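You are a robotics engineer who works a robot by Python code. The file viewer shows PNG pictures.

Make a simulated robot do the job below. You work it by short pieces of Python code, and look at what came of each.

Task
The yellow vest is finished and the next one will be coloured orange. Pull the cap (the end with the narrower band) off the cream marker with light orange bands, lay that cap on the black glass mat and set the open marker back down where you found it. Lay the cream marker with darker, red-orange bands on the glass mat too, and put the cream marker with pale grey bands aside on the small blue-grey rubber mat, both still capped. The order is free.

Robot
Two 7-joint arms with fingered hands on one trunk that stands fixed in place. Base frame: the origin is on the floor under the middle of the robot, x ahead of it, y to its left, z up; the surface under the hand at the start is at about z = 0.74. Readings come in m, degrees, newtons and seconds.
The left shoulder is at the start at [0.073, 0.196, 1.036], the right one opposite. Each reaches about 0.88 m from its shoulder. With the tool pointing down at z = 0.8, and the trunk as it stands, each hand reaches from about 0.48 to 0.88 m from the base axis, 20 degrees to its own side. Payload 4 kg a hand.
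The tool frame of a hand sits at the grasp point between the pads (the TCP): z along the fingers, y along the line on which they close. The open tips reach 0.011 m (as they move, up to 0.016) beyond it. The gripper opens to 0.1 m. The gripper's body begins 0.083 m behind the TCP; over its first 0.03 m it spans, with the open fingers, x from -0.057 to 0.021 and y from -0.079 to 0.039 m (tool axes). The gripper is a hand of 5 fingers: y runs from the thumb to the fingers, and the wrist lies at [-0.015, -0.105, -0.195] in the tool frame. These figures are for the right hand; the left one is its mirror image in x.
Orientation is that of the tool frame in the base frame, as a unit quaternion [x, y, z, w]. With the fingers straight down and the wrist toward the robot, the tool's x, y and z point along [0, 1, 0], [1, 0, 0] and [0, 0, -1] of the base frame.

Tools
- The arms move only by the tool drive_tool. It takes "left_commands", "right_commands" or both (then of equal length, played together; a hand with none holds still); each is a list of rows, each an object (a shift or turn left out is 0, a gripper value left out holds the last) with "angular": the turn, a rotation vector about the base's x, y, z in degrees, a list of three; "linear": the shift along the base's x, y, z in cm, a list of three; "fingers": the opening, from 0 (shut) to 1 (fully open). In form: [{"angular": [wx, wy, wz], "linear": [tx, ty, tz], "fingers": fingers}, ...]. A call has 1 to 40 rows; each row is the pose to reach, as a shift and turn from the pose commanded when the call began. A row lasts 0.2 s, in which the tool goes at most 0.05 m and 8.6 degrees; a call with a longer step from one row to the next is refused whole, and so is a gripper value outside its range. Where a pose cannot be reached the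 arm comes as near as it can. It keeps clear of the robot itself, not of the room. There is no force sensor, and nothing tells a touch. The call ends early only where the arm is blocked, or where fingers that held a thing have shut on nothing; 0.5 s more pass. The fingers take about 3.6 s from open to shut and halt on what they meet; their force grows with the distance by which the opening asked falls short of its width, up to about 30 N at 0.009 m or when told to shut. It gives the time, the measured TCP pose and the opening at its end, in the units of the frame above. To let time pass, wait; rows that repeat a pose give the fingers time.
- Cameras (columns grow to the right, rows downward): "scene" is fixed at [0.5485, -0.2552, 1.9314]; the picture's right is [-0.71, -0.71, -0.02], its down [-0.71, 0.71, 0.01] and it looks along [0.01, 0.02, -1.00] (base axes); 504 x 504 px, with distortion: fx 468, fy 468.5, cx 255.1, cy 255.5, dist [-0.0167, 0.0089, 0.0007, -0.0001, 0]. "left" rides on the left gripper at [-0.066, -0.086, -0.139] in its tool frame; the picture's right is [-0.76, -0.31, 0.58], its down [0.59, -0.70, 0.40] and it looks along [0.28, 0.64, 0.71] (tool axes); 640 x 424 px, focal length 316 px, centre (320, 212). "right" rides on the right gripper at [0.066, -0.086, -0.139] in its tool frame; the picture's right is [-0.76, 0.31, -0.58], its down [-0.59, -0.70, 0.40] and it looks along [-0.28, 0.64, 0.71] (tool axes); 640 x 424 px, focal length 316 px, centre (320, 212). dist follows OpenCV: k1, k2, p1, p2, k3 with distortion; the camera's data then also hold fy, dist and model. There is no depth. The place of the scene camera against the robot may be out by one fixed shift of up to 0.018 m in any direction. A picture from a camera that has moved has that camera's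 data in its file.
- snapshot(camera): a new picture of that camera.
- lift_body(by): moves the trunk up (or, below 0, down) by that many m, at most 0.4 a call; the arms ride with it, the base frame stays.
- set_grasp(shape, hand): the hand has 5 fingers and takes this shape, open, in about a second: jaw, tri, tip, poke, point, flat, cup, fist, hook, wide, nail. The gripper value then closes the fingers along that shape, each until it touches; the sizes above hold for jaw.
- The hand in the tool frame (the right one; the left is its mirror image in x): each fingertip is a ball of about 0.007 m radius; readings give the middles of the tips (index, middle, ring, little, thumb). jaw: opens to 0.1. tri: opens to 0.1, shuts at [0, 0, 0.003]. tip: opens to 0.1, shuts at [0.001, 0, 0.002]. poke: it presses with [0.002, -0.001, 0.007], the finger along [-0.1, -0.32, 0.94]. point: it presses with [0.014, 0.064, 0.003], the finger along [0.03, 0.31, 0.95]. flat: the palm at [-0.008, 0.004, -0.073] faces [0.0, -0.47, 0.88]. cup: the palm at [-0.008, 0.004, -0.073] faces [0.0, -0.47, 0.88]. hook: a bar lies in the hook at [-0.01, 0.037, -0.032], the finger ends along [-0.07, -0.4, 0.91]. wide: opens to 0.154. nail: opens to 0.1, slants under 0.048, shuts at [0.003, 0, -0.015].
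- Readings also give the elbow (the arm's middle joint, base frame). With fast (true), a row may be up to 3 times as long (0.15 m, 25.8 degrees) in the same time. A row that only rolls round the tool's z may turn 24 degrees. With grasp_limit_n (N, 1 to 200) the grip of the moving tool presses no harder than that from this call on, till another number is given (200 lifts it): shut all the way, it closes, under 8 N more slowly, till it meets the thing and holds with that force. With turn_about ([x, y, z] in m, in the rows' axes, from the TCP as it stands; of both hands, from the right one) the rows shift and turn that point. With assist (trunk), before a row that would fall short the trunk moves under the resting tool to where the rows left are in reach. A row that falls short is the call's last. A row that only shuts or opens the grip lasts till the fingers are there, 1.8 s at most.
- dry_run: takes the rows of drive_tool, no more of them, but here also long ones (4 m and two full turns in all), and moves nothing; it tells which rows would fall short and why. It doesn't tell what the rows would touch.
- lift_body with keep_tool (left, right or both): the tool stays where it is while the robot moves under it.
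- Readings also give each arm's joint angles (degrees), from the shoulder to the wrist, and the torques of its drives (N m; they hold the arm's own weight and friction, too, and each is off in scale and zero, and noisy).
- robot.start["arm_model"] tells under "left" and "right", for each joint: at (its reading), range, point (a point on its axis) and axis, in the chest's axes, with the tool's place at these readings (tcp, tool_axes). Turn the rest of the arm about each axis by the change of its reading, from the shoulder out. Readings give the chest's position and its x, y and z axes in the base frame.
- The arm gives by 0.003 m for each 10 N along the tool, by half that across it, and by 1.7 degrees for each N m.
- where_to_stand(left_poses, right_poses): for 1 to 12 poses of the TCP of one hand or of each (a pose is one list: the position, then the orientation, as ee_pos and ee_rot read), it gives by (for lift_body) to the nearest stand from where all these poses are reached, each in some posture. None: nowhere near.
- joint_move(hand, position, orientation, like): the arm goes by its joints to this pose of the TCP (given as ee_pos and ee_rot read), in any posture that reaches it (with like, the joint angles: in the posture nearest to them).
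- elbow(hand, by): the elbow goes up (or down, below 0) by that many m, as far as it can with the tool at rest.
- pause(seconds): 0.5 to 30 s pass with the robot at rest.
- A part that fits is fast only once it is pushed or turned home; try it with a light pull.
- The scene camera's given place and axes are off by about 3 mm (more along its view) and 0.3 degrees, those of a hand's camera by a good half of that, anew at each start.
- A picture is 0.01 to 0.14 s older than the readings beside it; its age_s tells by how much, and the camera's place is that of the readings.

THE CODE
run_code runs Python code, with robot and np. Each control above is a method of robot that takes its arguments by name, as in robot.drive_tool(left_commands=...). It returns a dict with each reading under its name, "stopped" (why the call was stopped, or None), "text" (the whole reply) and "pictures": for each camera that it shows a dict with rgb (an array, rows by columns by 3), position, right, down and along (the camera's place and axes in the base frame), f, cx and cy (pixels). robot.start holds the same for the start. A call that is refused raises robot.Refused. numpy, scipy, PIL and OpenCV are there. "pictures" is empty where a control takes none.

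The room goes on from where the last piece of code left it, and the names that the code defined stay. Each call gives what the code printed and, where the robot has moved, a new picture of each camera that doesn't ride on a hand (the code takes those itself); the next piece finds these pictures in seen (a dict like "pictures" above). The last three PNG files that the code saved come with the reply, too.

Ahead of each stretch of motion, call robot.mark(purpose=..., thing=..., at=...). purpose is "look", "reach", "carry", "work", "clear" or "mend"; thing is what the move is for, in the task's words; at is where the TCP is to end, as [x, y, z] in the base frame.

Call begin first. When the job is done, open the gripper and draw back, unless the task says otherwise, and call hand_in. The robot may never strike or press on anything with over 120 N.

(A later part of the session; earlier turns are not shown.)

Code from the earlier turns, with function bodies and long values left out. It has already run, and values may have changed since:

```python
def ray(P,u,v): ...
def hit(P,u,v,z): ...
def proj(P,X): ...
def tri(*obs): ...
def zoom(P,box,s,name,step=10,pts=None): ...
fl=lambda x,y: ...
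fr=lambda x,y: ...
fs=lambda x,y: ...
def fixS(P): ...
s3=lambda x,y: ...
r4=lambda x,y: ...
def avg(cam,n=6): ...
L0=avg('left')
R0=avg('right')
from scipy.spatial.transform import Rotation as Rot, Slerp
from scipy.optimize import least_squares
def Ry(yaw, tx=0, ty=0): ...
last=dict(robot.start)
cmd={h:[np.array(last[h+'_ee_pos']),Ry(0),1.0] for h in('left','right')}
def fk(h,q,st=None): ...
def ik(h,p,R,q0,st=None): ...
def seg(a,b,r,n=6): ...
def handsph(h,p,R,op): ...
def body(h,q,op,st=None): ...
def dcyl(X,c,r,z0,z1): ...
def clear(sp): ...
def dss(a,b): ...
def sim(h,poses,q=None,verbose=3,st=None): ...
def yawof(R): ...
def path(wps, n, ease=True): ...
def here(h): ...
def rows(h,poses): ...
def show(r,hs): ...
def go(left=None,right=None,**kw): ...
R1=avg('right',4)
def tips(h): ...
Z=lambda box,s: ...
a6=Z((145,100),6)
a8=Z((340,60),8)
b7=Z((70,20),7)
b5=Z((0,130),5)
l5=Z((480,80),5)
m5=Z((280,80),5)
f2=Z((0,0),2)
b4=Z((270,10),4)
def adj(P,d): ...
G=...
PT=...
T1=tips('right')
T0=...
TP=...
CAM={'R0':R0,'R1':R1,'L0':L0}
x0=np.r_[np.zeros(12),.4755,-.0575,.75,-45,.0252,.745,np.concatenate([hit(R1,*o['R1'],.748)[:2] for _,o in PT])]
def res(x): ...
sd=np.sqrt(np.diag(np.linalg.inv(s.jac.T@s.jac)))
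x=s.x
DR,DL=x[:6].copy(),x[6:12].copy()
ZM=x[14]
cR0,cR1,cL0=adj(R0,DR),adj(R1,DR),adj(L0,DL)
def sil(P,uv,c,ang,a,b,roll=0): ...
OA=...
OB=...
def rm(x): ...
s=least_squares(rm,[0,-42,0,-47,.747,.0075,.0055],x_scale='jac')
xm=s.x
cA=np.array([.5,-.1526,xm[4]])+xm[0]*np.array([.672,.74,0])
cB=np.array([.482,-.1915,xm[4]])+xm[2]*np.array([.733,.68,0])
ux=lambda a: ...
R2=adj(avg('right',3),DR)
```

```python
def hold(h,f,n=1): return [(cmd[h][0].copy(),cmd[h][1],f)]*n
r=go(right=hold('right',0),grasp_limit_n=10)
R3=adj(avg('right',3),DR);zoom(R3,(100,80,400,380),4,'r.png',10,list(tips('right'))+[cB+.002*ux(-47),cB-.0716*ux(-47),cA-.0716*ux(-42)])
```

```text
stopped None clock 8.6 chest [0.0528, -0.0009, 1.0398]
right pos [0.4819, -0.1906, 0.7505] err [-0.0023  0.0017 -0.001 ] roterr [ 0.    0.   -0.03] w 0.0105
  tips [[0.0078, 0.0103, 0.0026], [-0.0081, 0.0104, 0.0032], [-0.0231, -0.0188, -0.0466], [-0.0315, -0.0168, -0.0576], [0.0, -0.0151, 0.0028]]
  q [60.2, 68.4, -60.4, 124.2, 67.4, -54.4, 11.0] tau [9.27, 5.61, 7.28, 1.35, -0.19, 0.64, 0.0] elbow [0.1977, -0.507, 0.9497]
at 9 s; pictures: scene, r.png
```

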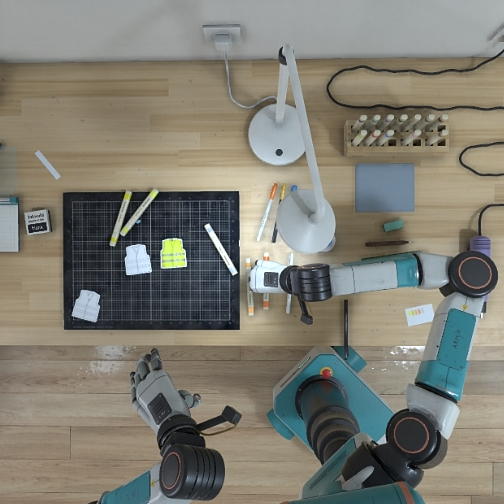

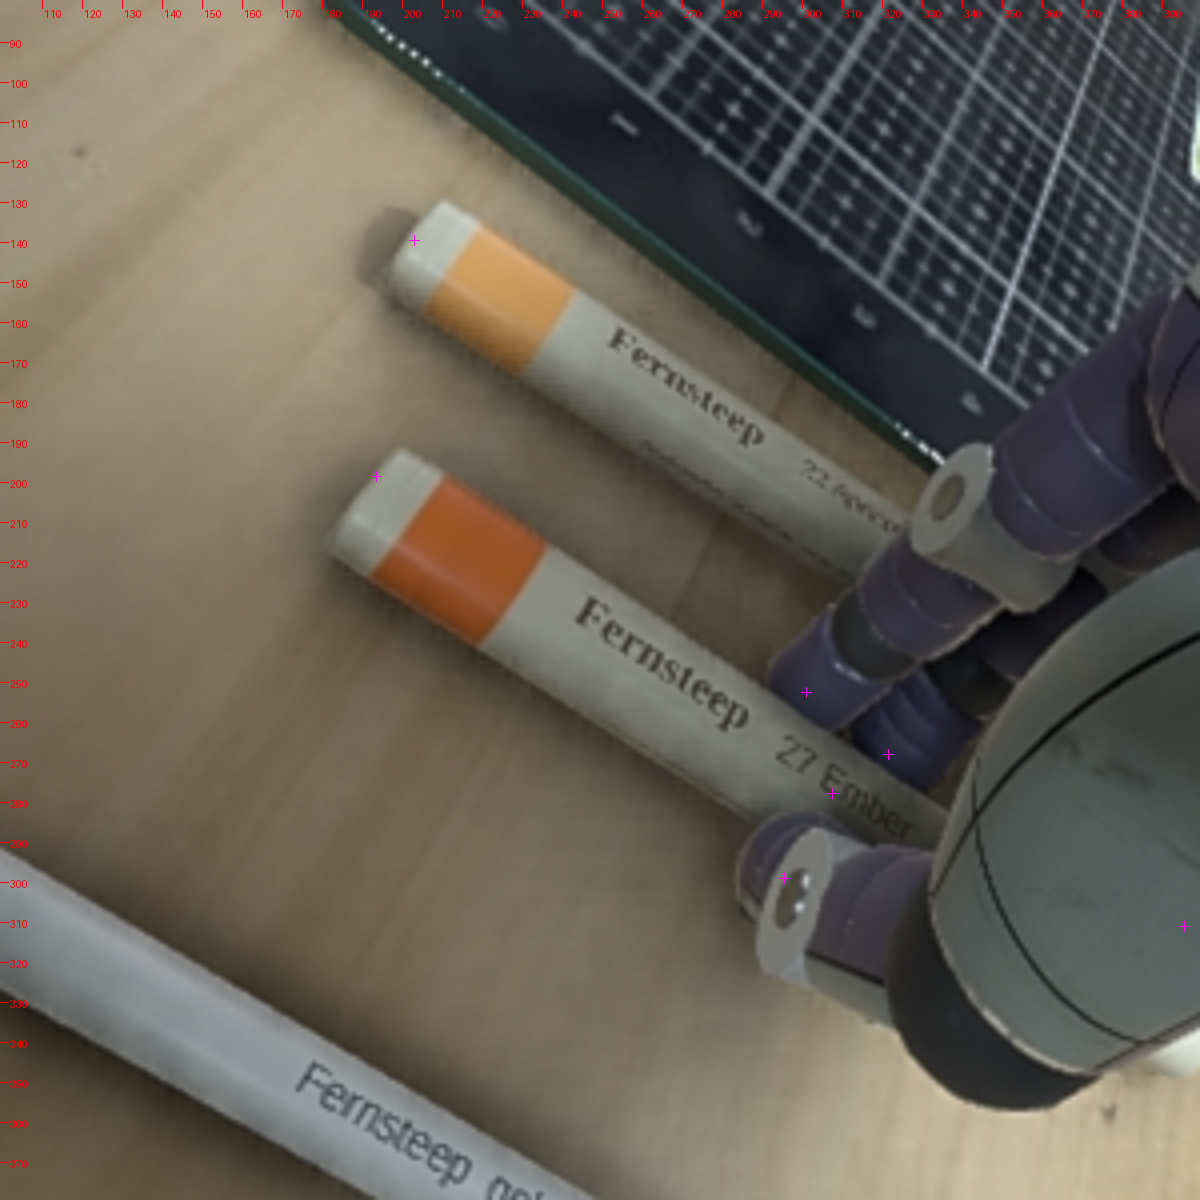

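```python
robot.mark(purpose='carry',thing='cream marker with red-orange bands',at=[0.573,-0.046,0.759])
P=path([here('right'),[.2,.486,-.189,.778,43,0],[.5,.528,-.12,.795,44,0],[.8,.571,-.049,.78,45,0],[1,.573,-.046,.7588,45,0]],14)
sim('right',P,verbose=0)
r=go(right=P)
R4=adj(avg('right',3),DR);zoom(R4,(100,80,400,380),4,'r.png',10,list(tips('right')))
L1=adj(avg('left',3),DL);zoom(L1,(400,130,640,370),5,'l.png',10,list(tips('right')))
```

```text
{'lamp': 0.079, 'bottle': 0.048, 'lampbase': 0.241, 'rod': 0.167, 'rack': 0.221}
stopped None clock 11.7 chest [0.0529, -0.0009, 1.0395]
right pos [0.5708, -0.0443, 0.7586] err [-0.0022  0.0017 -0.0002] roterr [ 0.11 -0.04 -0.13] w 0.0084
  tips [[0.0077, 0.0085, 0.0025], [-0.0092, 0.0101, 0.0036], [-0.0232, -0.0189, -0.0539], [-0.0319, -0.0169, -0.062], [0.0, -0.0151, 0.0028]]
  q [70.2, 38.4, -64.8, 105.9, 58.8, -65.1, 16.5] tau [14.44, 1.09, 7.37, 1.93, -0.14, 0.56, 0.03] elbow [0.3281, -0.3883, 0.9036]
at 12 s; pictures: scene, r.png, l.png
```

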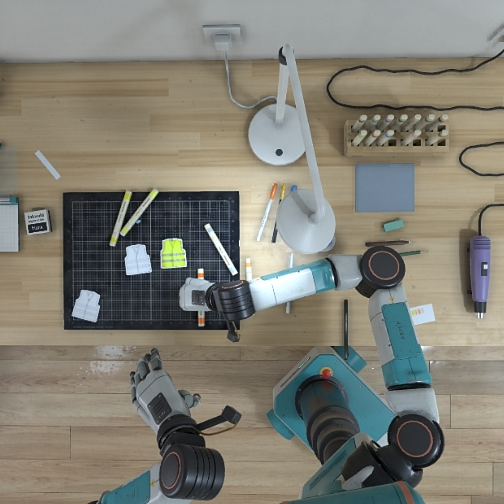

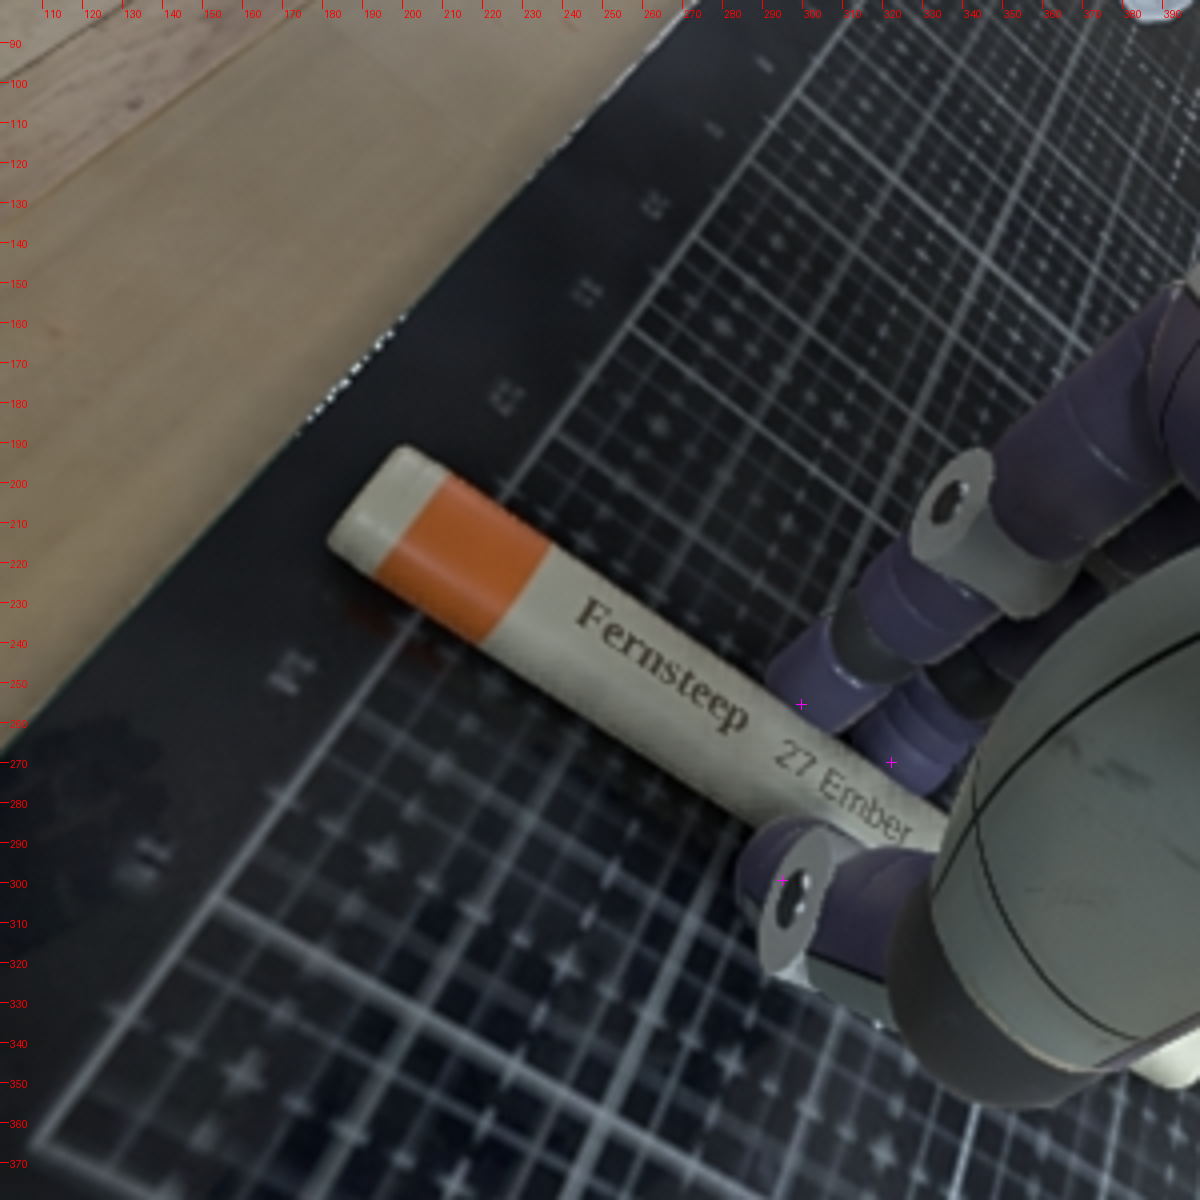

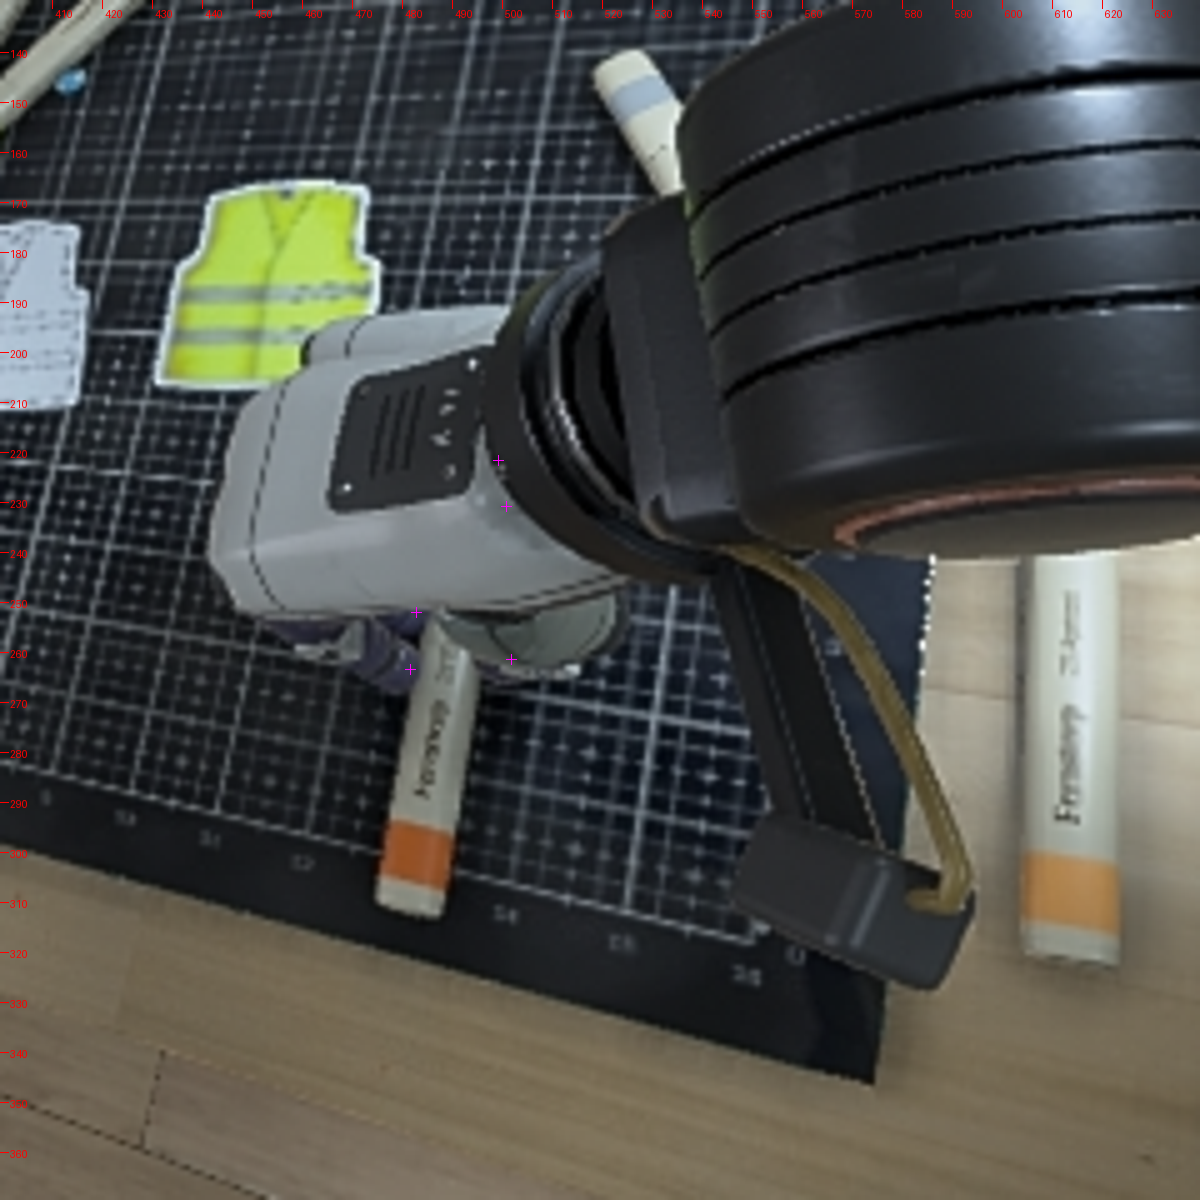

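```python
cmd['right'][0]=cmd['right'][0]+np.array([-.0016,.0012,-.0005])
mA=cA+.002*ux(-42.06);gA=mA-.038*ux(-42.06)-.0027*ux(47.94);print(mA,gA)
robot.mark(purpose='clear',thing='cream marker with red-orange bands',at=[0.571,-0.045,0.785])
r=go(right=[(cmd['right'][0]-[0,0,.001],cmd['right'][1],f) for f in(.1,.15,.2,.25,.25)])
robot.mark(purpose='reach',thing='cream marker with light orange bands',at=[float(gA[0]),float(gA[1]),0.751])
P=path([here('right'),[.25,.569,-.047,.782,45,.25],[.6,.52,-.088,.795,46.5,.25],[.88,gA[0]+.001,gA[1]+.001,.782,48,.25],[1,gA[0],gA[1],.772,48,.25]],11)
r=go(right=P)
R5=adj(avg('right',3),DR);zoom(R5,(150,80,450,380),4,'r.png',10,list(tips('right'))+[mA,cA-.0716*ux(-42),[.4955,-.1103,.7462],[.4776,-.0559,.7462]])
```

```text
[ 0.5023 -0.153   0.7459] [ 0.4723 -0.1296  0.7459]
stopped None clock 13.8 chest [0.0529, -0.0008, 1.0394]
right pos [0.5724, -0.0433, 0.7587] err [0.001  0.0015 0.0014] roterr [ 0.11 -0.04 -0.13] w 0.0265
  tips [[0.0075, 0.0193, 0.0035], [-0.0078, 0.0199, 0.0035], [-0.0235, -0.0162, -0.0413], [-0.0329, -0.015, -0.0499], [-0.0005, -0.0231, 0.0032]]
  q [70.2, 38.2, -64.9, 105.6, 58.8, -65.1, 16.4] tau [14.16, 1.81, 6.34, 1.47, 0.06, -0.12, -0.1] elbow [0.3281, -0.3891, 0.9005]
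stopped None clock 16.3 chest [0.0531, -0.001, 1.0398]
right pos [0.4726, -0.1298, 0.7717] err [ 0.0003 -0.0002 -0.0003] roterr [-0.07  0.15 -0.05] w 0.0234
  tips [[0.0075, 0.0193, 0.0035], [-0.0078, 0.0199, 0.0035], [-0.0235, -0.0162, -0.0413], [-0.0331, -0.0154, -0.0487], [0.0001, -0.0207, 0.003]]
  q [64.2, 60.2, -61.2, 127.4, 65.0, -61.9, 15.4] tau [12.6, 4.55, 8.52, 1.33, -0.08, 0.65, -0.02] elbow [0.2407, -0.4782, 0.9329]
at 16 s; pictures: scene, r.png
```

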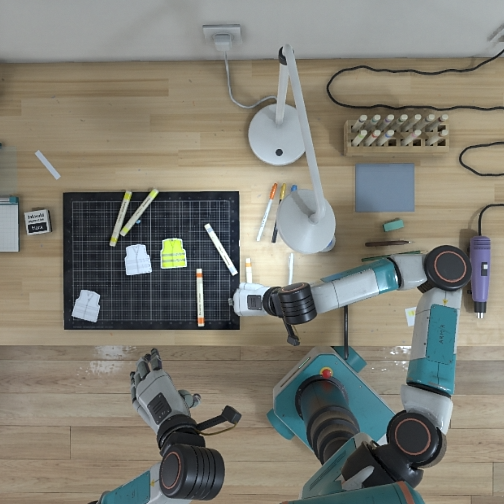

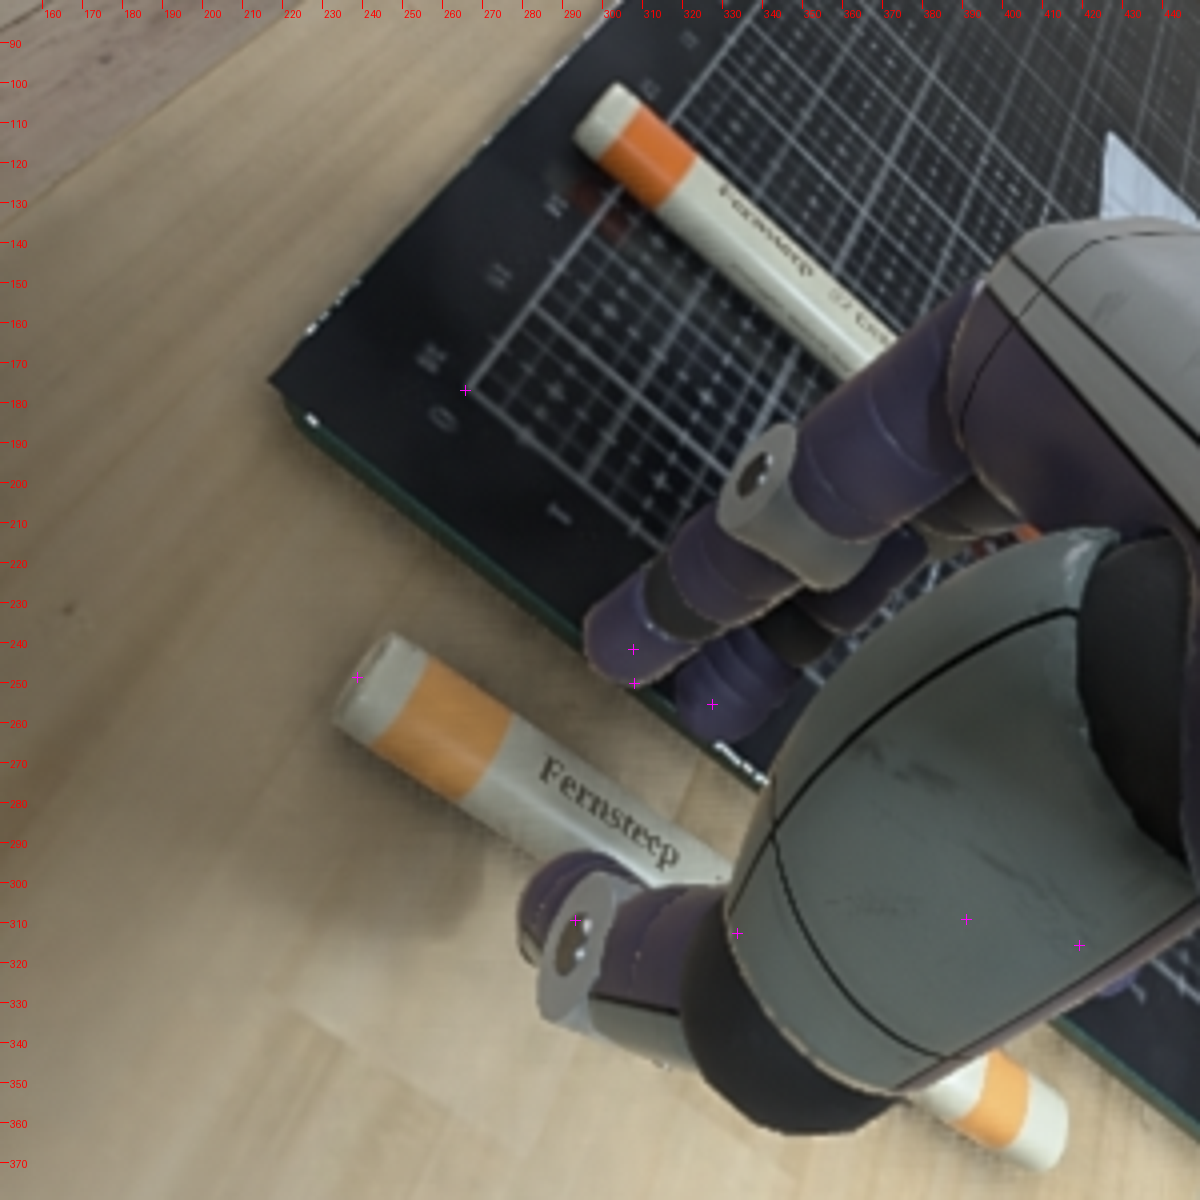

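```python
P=path([here('right'),[1,gA[0]+.0002,gA[1]+.0002,.7510,48,.25]],4)
r=go(right=P+[(P[-1][0],P[-1][1],0)],grasp_limit_n=12)
R6=adj(avg('right',3),DR);zoom(R6,(170,100,470,400),4,'r.png',10,list(tips('right'))+[mA,cA-.0716*ux(-42),cA+.0756*ux(-42),[.4955,-.1103,.7462],[.4776,-.0559,.7462]])
```

```text
stopped None clock 18.8 chest [0.0528, -0.0009, 1.0398]
right pos [0.4738, -0.1285, 0.7513] err [0.0013 0.0009 0.0003] roterr [-0.17  0.19 -0.09] w 0.0131
  tips [[0.0073, 0.0101, 0.0018], [-0.0082, 0.011, 0.0032], [-0.0233, -0.0174, -0.0464], [-0.0311, -0.0168, -0.0547], [-0.0016, -0.015, 0.0033]]
  q [62.0, 59.7, -62.2, 126.3, 62.6, -60.0, 15.0] tau [10.85, 4.77, 7.68, 1.42, -0.32, 0.56, -0.06] elbow [0.2321, -0.4799, 0.9231]
at 19 s; pictures: scene, r.png
```

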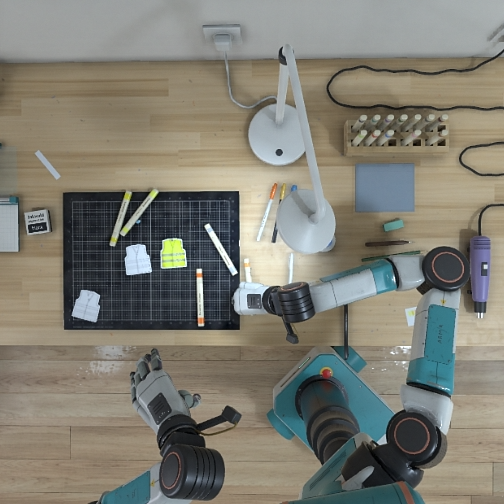

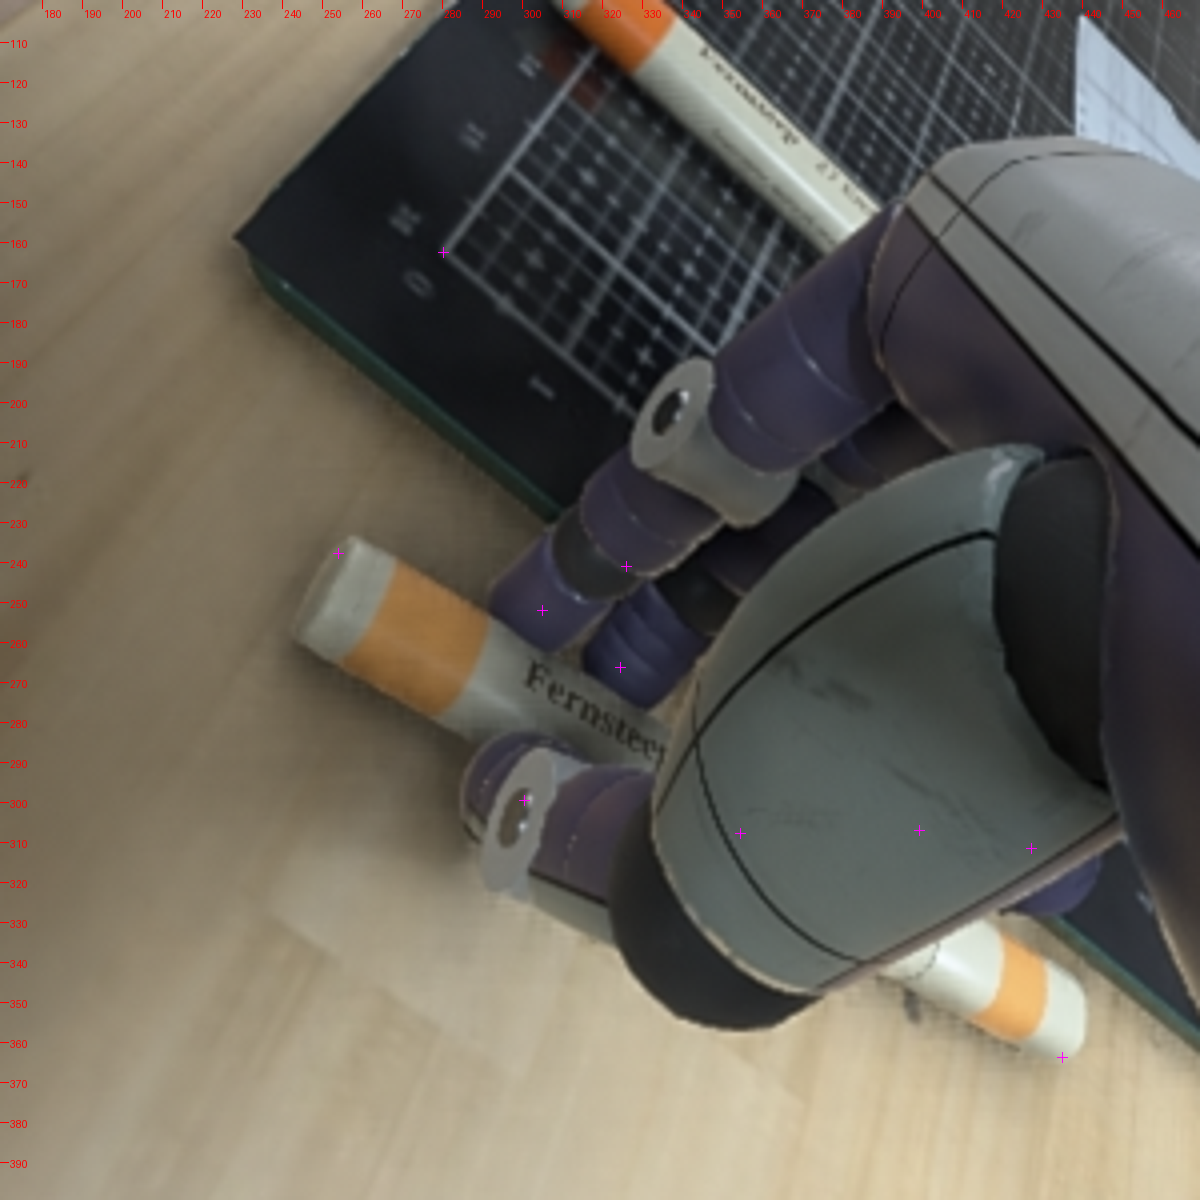

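```python
gripA=(cmd['right'][0].copy(),48)
PR=path([here('right'),[.2,gA[0]+.001,gA[1]+.003,.778,49,0],[.5,.488,-.07,.795,72,0],[.8,.50,-.02,.795,90,0],[1,.50,-.02,.795,90,0]],20)
PL=path([here('left'),[.4,.575,.03,1.0,-38,.68],[1,.615,-.02,.835,-90,.34]],20)
sim('right',PR,verbose=5);sim('left',PL,verbose=5)
qr=np.array(last['right_joint angles']);ql=np.array(last['left_joint angles']);o=[]
for a,b in zip(PR,PL):
    qr,_=ik('right',a[0],a[1],qr);ql,_=ik('left',b[0],b[1],ql);o.append(dss(body('right',qr,.1),body('left',ql,b[2])))
print(np.round(o,3))
print(robot.dry_run(right_commands=rows('right',PR),left_commands=rows('left',PL))['text'])
```

```text
0 [ 0.473 -0.129  0.755] [ 62.  60. -62. 126.  63. -60.  15.] e0.00 elb [ 0.23 -0.48  0.93] lamp 0.127 bot 0.083
5 [ 0.474 -0.123  0.782] [ 66.  59. -61. 126.  68. -63.  13.] e0.00 elb [ 0.25 -0.48  0.93] lamp 0.104 bot 0.095
10 [ 0.491 -0.057  0.795] [ 72.  45. -62. 113.  84. -68. -16.] e0.00 elb [ 0.31 -0.42  0.92] lamp 0.104 bot 0.072
15 [ 0.5   -0.02   0.795] [ 74.  37. -64. 105.  90. -72. -30.] e0.00 elb [ 0.34 -0.38  0.92] lamp 0.115 bot 0.056
19 [ 0.5   -0.02   0.795] [ 74.  37. -64. 105.  90. -72. -30.] e0.00 elb [ 0.34 -0.38  0.92] lamp 0.115 bot 0.056
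{'lamp': 0.096, 'bottle': 0.056, 'lampbase': 0.291, 'rod': 0.189, 'rack': 0.221}
0 [0.502 0.034 1.083] [ 111.   27.  -59.  110.   73. -113.   72.] e0.00 elb [0.38 0.33 1.11] lamp 0.230 bot 0.431
5 [0.553 0.032 1.035] [102.  31. -59. 105.  72. -96.  45.] e0.00 elb [0.38 0.35 1.06] lamp 0.254 bot 0.404
10 [0.591 0.023 0.959] [ 92.  31. -58.  96.  79. -81.   8.] e0.00 elb [0.38 0.35 1.01] lamp 0.278 bot 0.365
15 [ 0.612 -0.003  0.878] [ 85.  24. -59.  81.  88. -79. -27.] e0.00 elb [0.39 0.31 0.97] lamp 0.282 bot 0.326
19 [ 0.615 -0.02   0.835] [ 83.  19. -60.  72.  91. -80. -43.] e0.00 elb [0.39 0.28 0.95] lamp 0.290 bot 0.302
{'lamp': 0.23, 'bottle': 0.302, 'lampbase': 0.349, 'rod': 0.293, 'rack': 0.481}
[0.214 0.213 0.212 0.212 0.206 0.193 0.173 0.147 0.121 0.099 0.079 0.061
 0.049 0.043 0.043 0.043 0.043 0.041 0.039 0.038]
every row is in reach
left fingertips at the last pose, as now bent (base frame): [[0.608, -0.074, 0.835], [0.625, -0.076, 0.831], [0.642, -0.077, 0.835], [0.657, -0.072, 0.856], [0.614, 0.039, 0.832]]
right fingertips at the last pose, as now bent (base frame): [[0.493, -0.01, 0.791], [0.51, -0.009, 0.791], [0.524, -0.038, 0.84], [0.532, -0.037, 0.849], [0.502, -0.035, 0.791]]
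at 19 s; pictures: scene
```

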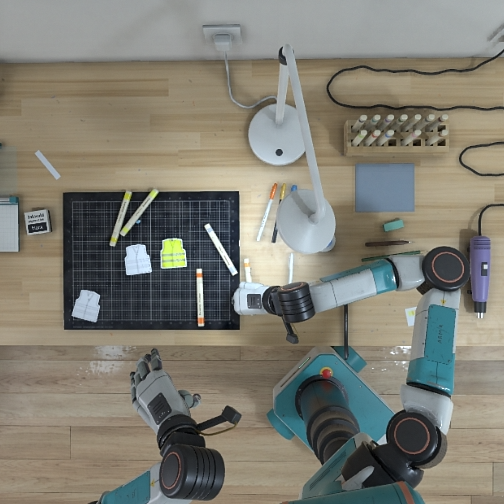

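```python
robot.mark(purpose='reach',thing='cap of the marker with light orange bands',at=[0.595,-0.02,0.795])
r=robot.set_grasp(shape='tri',hand='left');last.update(r)
r=go(right=PR,left=PL)
R7=adj(avg('right',3),DR);zoom(R7,(200,124,560,424),4,'r.png',10,list(tips('right'))+list(tips('left')))
L7=adj(avg('left',3),DL);zoom(L7,(220,124,640,424),3,'l.png',10,list(tips('right'))+list(tips('left')))
```

```text
stopped None clock 24.9 chest [0.053, -0.0008, 1.04]
left pos [0.614, -0.0191, 0.8356] err [-0.001   0.0009  0.0006] roterr [ 0.11 -0.11  0.11] w 0.0348
  tips [[-0.0087, 0.0231, 0.0041], [0.0083, 0.0245, 0.0029], [0.0224, -0.0166, -0.0412], [0.034, -0.0165, -0.0488], [-0.0004, -0.0258, 0.0018]]
  q [85.5, 21.0, -65.3, 73.6, 95.4, -76.4, -42.5] tau [21.76, 0.28, 8.02, 2.83, 0.59, 0.54, 0.13] elbow [0.3928, 0.2925, 0.9672]
right pos [0.4996, -0.0188, 0.7953] err [-0.0004  0.0012  0.0003] roterr [ 0.11  0.23 -0.23] w 0.0094
  tips [[0.0088, 0.0079, 0.0021], [-0.0084, 0.0101, 0.0037], [-0.023, -0.02, -0.0555], [-0.031, -0.0171, -0.0637], [-0.0006, -0.0162, 0.0032]]
  q [74.5, 37.3, -64.1, 105.2, 90.3, -71.5, -29.3] tau [17.05, 0.93, 9.1, 1.69, 0.41, 0.59, 0.03] elbow [0.3384, -0.3824, 0.9258]
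at 25 s; pictures: scene, r.png, l.png
```

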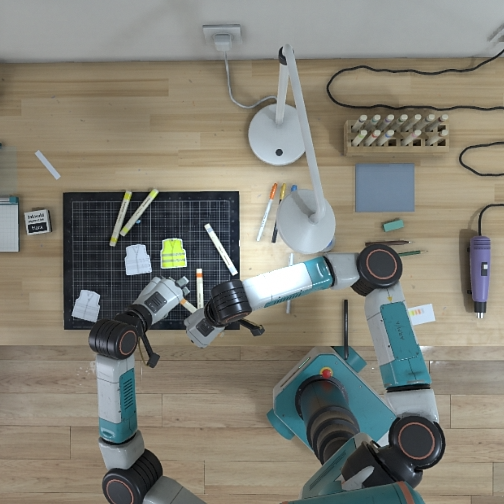

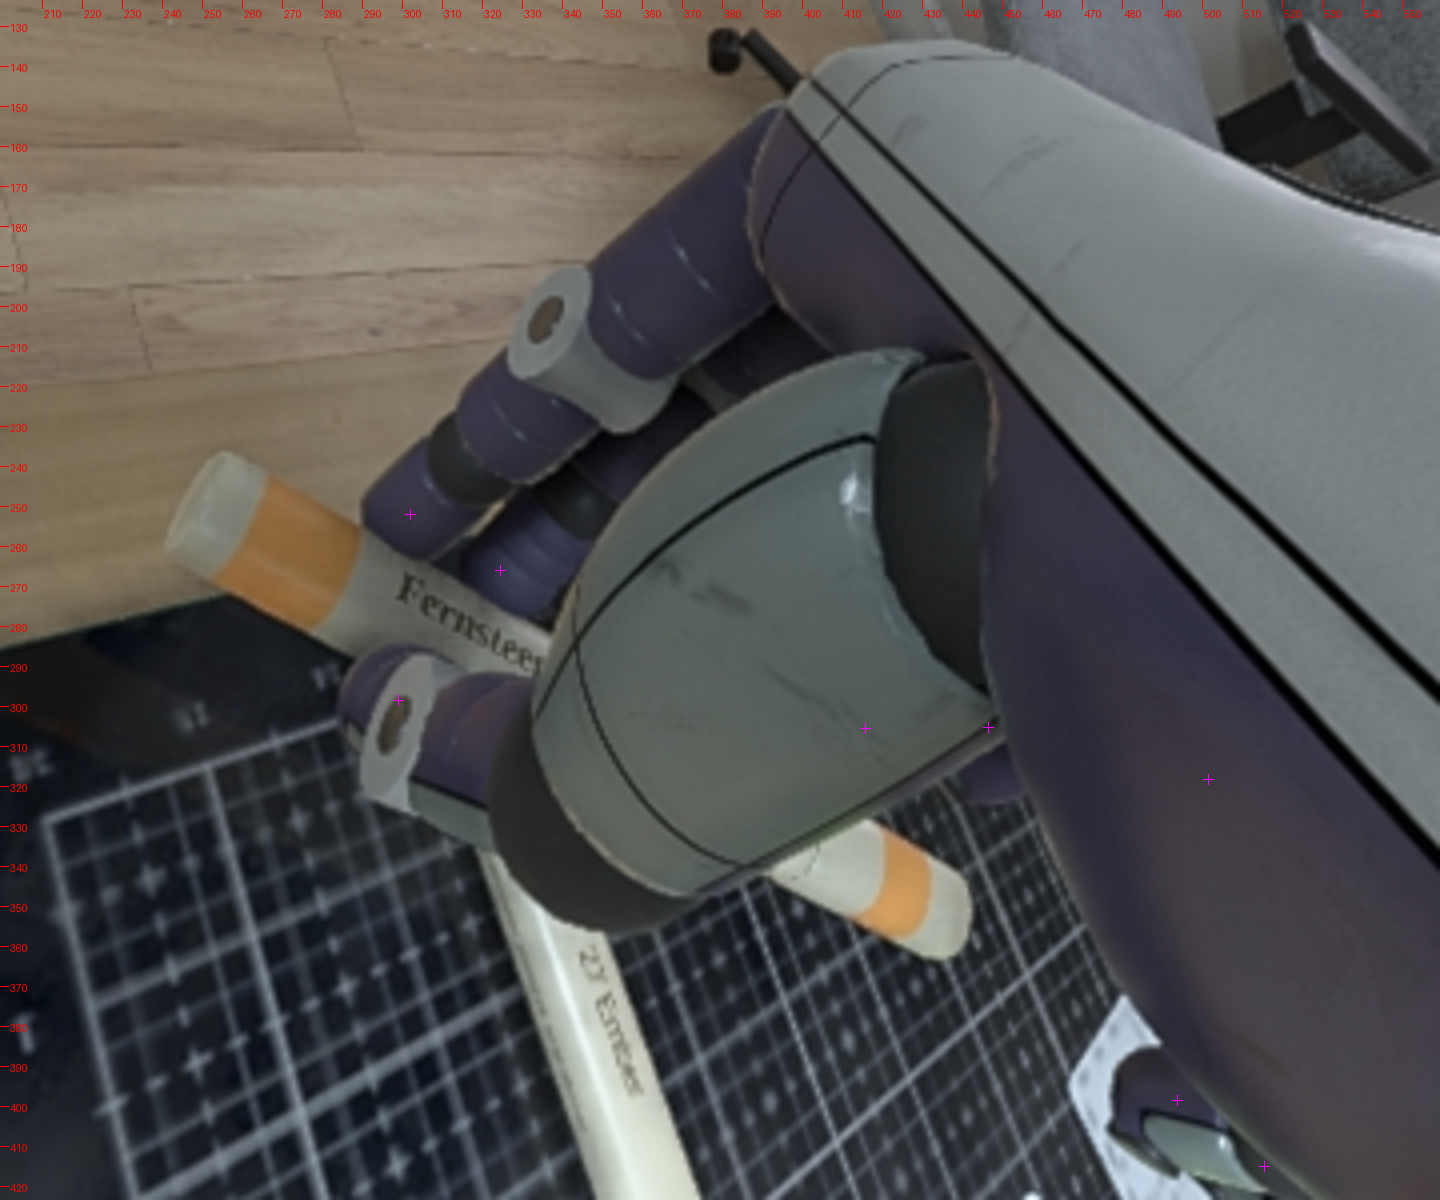

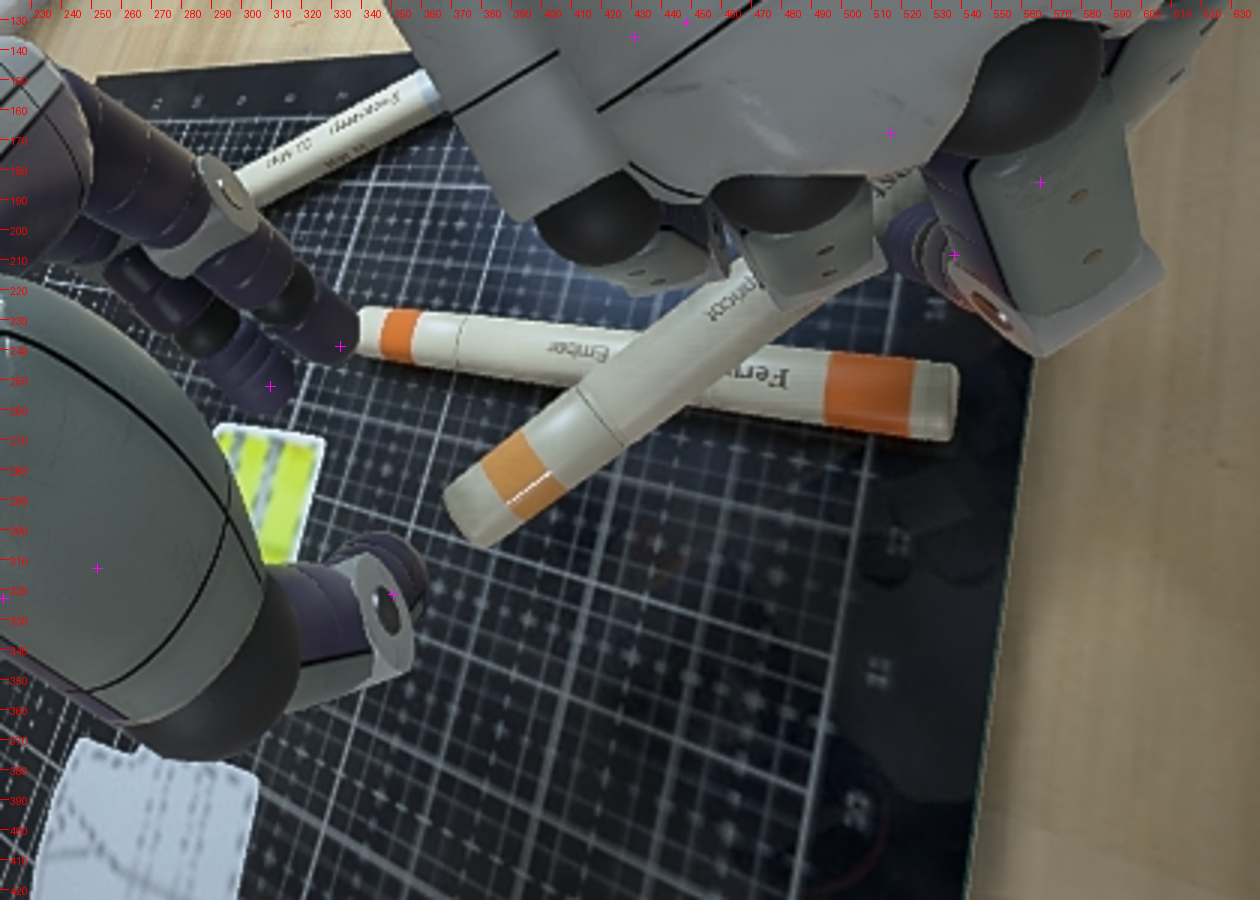

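```python
r7=Z((200,124),4);l7=Z((220,124),3)
print('band',tri((R7,*r7(895,884)),(L7,*l7(524,477))))
print('end',tri((R7,*r7(951,921)),(L7,*l7(463,520))))
O=[(R7,r7(*q)) for q in [(268,475),(358,527),(213,582),(313,631),(882,832),(926,857),(851,917),(892,938),(790,886)]]+[(L7,l7(*q)) for q in [(481,457),(523,429),(579,386),(729,265),(525,523),(567,490),(626,447),(807,316)]]
def sil3(P,uv,c,yaw,pit,a=.0078,b=.0062):
    ax=ux(yaw)*np.cos(np.radians(pit))+[0,0,np.sin(np.radians(pit))];n=ux(yaw+90);up=np.cross(ax,n)
    o,d=ray(P,*uv);m=np.cross(d,ax);m/=np.linalg.norm(m)
    return abs((o-c)@m)-np.hypot(a*(m@n),b*(m@up))
s=least_squares(lambda x:[1000*sil3(P,uv,np.array([.594,x[0],x[1]]),x[2],x[3]) for P,uv in O],[-.017,.794,2,0],x_scale='jac');print(s.x,np.round(s.fun,1))
c=np.array([.594,*s.x[:2]]);ax=ux(s.x[2])*np.cos(np.radians(s.x[3]))+[0,0,np.sin(np.radians(s.x[3]))]
def along(P,uv,c,ax):
    o,d=ray(P,*uv);t=np.linalg.lstsq(np.c_[ax,-d],o-c,rcond=None)[0][0];return c+t*ax
print('end',along(L7,l7(463,520),c,ax),along(R7,r7(951,921),c,ax),'seam',along(L7,l7(602,417),c,ax),'butt',along(R7,r7(196,500),c,ax))
print('left thumb seen by right',tri((R7,*r7(1168,1100)),(L7,*l7(378,582))),tips('left')[4])
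for nm,P,uv,X in [('idx',L7,l7(326,331),tips('left')[0]),('mid',L7,l7(262,381),tips('left')[1]),('th',L7,l7(378,582),tips('left')[4])]:
    o,d=ray(P,*uv);print(nm,o+d*((X-o)@d)-X)
```

```text
band (array([ 0.5945, -0.0153,  0.7931]), [np.float64(0.0004057601540484392), np.float64(0.000405760154048429)])
end (array([ 0.6103, -0.0145,  0.7922]), [np.float64(0.0010057187274075668), np.float64(0.0010057187274075505)])
[-0.0161  0.7933  4.9619  0.5319] [-0.  -0.1  0.2 -0.3 -0.6 -0.6 -0.4 -0.6 -0.2  0.4 -0.3 -0.3  0.5  0.1
 -0.2 -0.1  0.4]
end [ 0.6107 -0.0146  0.7935] [ 0.6075 -0.0149  0.7934] seam [ 0.5749 -0.0177  0.7931] butt [ 0.464  -0.0274  0.7921]
left thumb seen by right (array([ 0.6403, -0.0201,  0.7995]), [np.float64(0.010999518711423427), np.float64(0.010999518711423404)]) [0.6136 0.0067 0.8339]
idx [ 0.0004 -0.0029  0.0024]
mid [ 0.0006 -0.0011  0.0012]
th [ 0.0009 -0.0022  0.0014]
at 25 s; pictures: none, as the robot has not moved
```

```python
PL=path([here('left'),[.55,.600,-.0172,.811,-86,.31],[1,.5945,-.0168,.7945,-85,.28]],6)
ql,_=ik('left',*PL[-1][:2],np.array(last['left_joint angles']))
print(dss(handsph('left',*PL[-1]),handsph('right',cmd['right'][0],cmd['right'][1],.1)))
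r=go(left=PL)
R8=adj(avg('right',3),DR);zoom(R8,(340,270,540,424),6,'r.png',10,list(tips('left')))
L8=adj(avg('left',3),DL);zoom(L8,(220,84,600,384),4,'l.png',10,list(tips('right'))+list(tips('left'))+[c+.0167*ax,c-.019*ax])
```

```text
0.01252225442582841
stopped None clock 26.6 chest [0.053, -0.0009, 1.04]
left pos [0.5939, -0.0169, 0.7944] err [-0.0006 -0.0001 -0.0001] roterr [ 0.34  0.01 -0.19] w 0.0277
  tips [[-0.0094, 0.0214, 0.0039], [0.0093, 0.0217, 0.0037], [0.0238, -0.0167, -0.0408], [0.033, -0.0151, -0.0481], [0.0, -0.0221, 0.0034]]
  q [80.4, 24.7, -66.7, 81.5, 90.5, -70.7, -35.6] tau [20.41, 0.1, 8.39, 3.21, 0.59, 0.62, 0.06] elbow [0.3828, 0.3142, 0.9394]
at 27 s; pictures: scene, r.png, l.png
```

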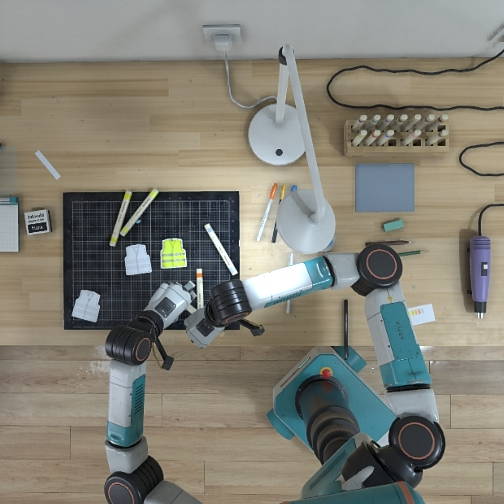

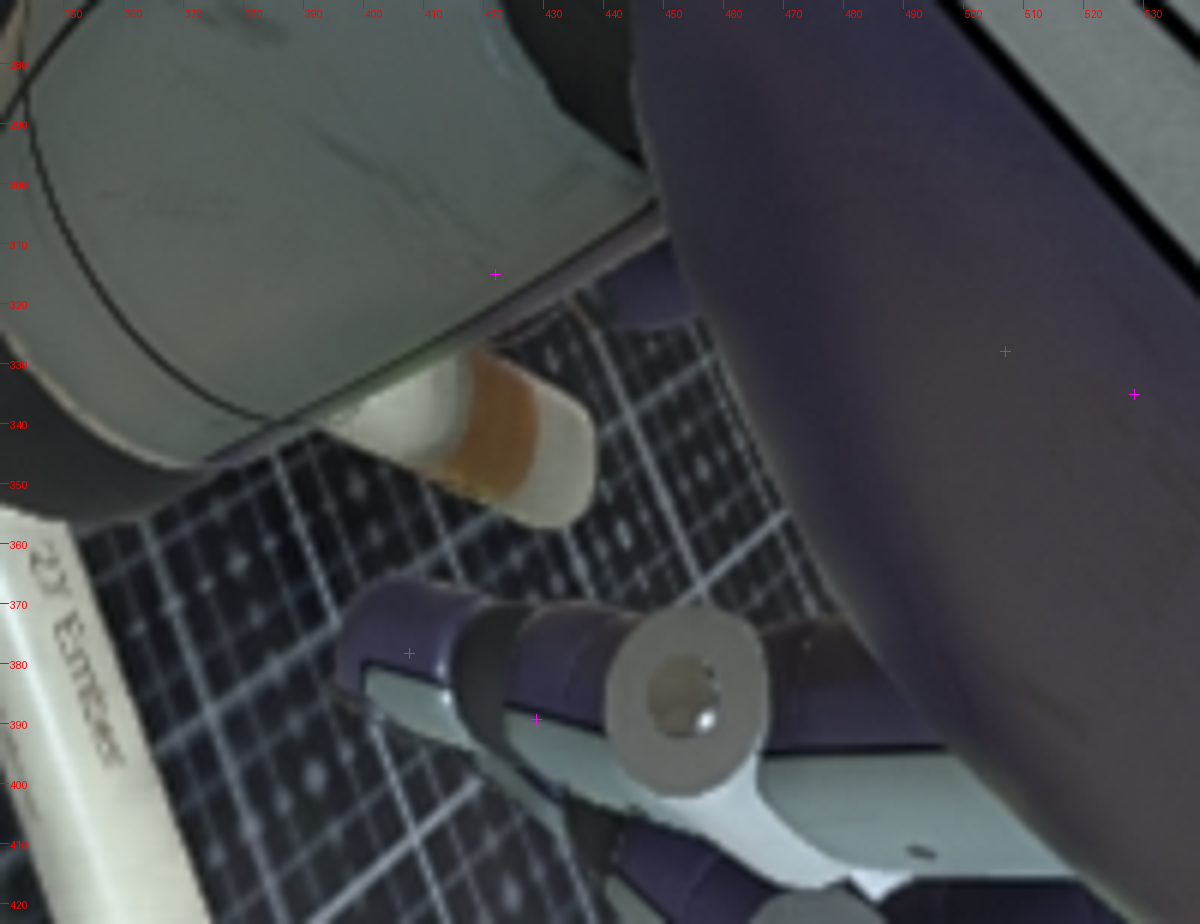

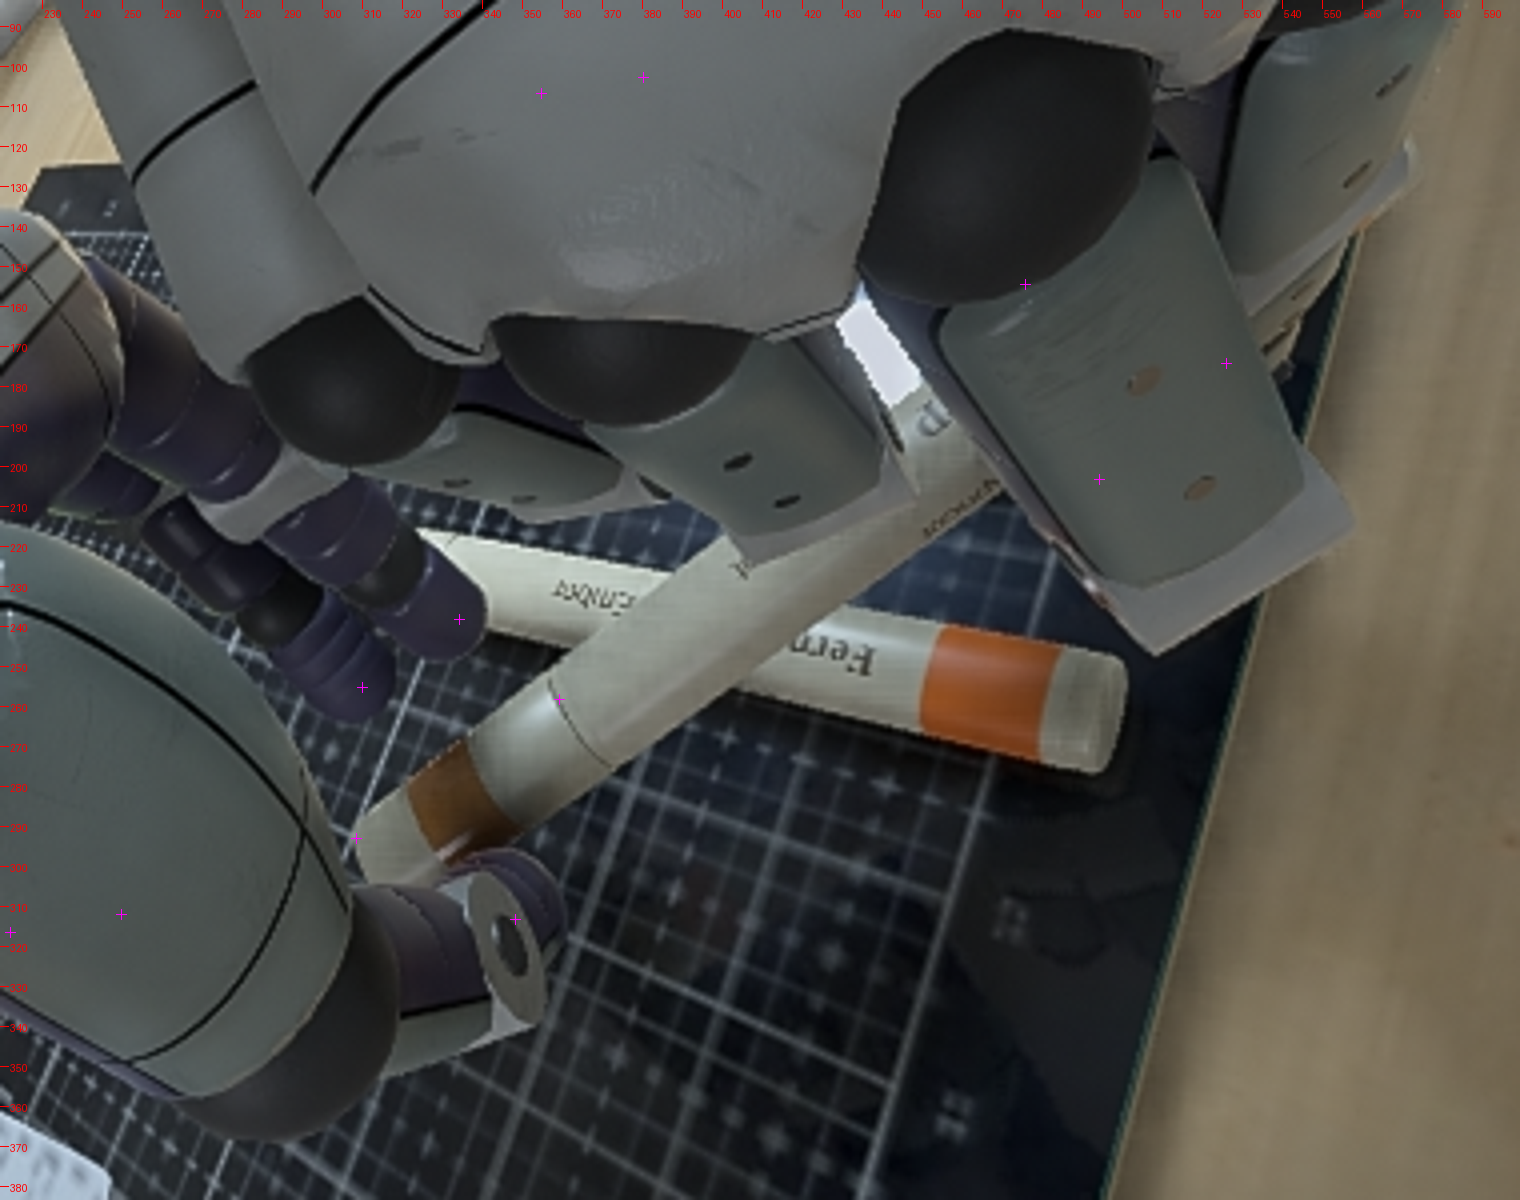

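```python
r8=Z((340,270),6);l8=Z((220,84),4)
O=[(R8,r8(*q)) for q in [(475,348),(535,381),(421,470),(484,502),(330,433)]]+[(L8,l8(*q)) for q in [(407,780),(467,738),(548,673),(724,538),(449,868),(520,823),(612,768),(808,610)]]+[(R8,r7(*q)) for q in [(358,529),(313,633)]]
s=least_squares(lambda x:[1000*sil3(P,uv,np.array([.594,x[0],x[1]]),x[2],x[3]) for P,uv in O],[-.017,.794,2,0],x_scale='jac');print(s.x,np.round(s.fun,1))
c=np.array([.594,*s.x[:2]]);ax=ux(s.x[2])*np.cos(np.radians(s.x[3]))+[0,0,np.sin(np.radians(s.x[3]))]
print('seam',along(L8,l8(580,720),c,ax))
rr=robot.snapshot(camera='right');print(rr['text'],rr.keys());print(last['right_fingertips'],last['right_gripper_width'])
R9=adj(rr['pictures']['right'],DR)
zoom(R9,(200,124,560,424),4,'r.png',10)
```

```text
[-0.0126  0.7907  6.8344 -0.7915] [-0.3 -0.3 -0.6 -0.6  0.2 -0.6 -1.  -0.6 -0.5 -1.4 -0.8  0.4 -1.1 -0.1
 -0.2]
seam [ 0.5742 -0.015   0.791 ]
taken dict_keys(['stopped', 'text', 'taken', 'pictures'])
[[0.0092, 0.0067, 0.0021], [-0.0074, 0.0102, 0.0045], [-0.023, -0.02, -0.0555], [-0.031, -0.0171, -0.0637], [-0.0006, -0.0162, 0.0032]] 0.0067
at 27 s; pictures: r.png
```

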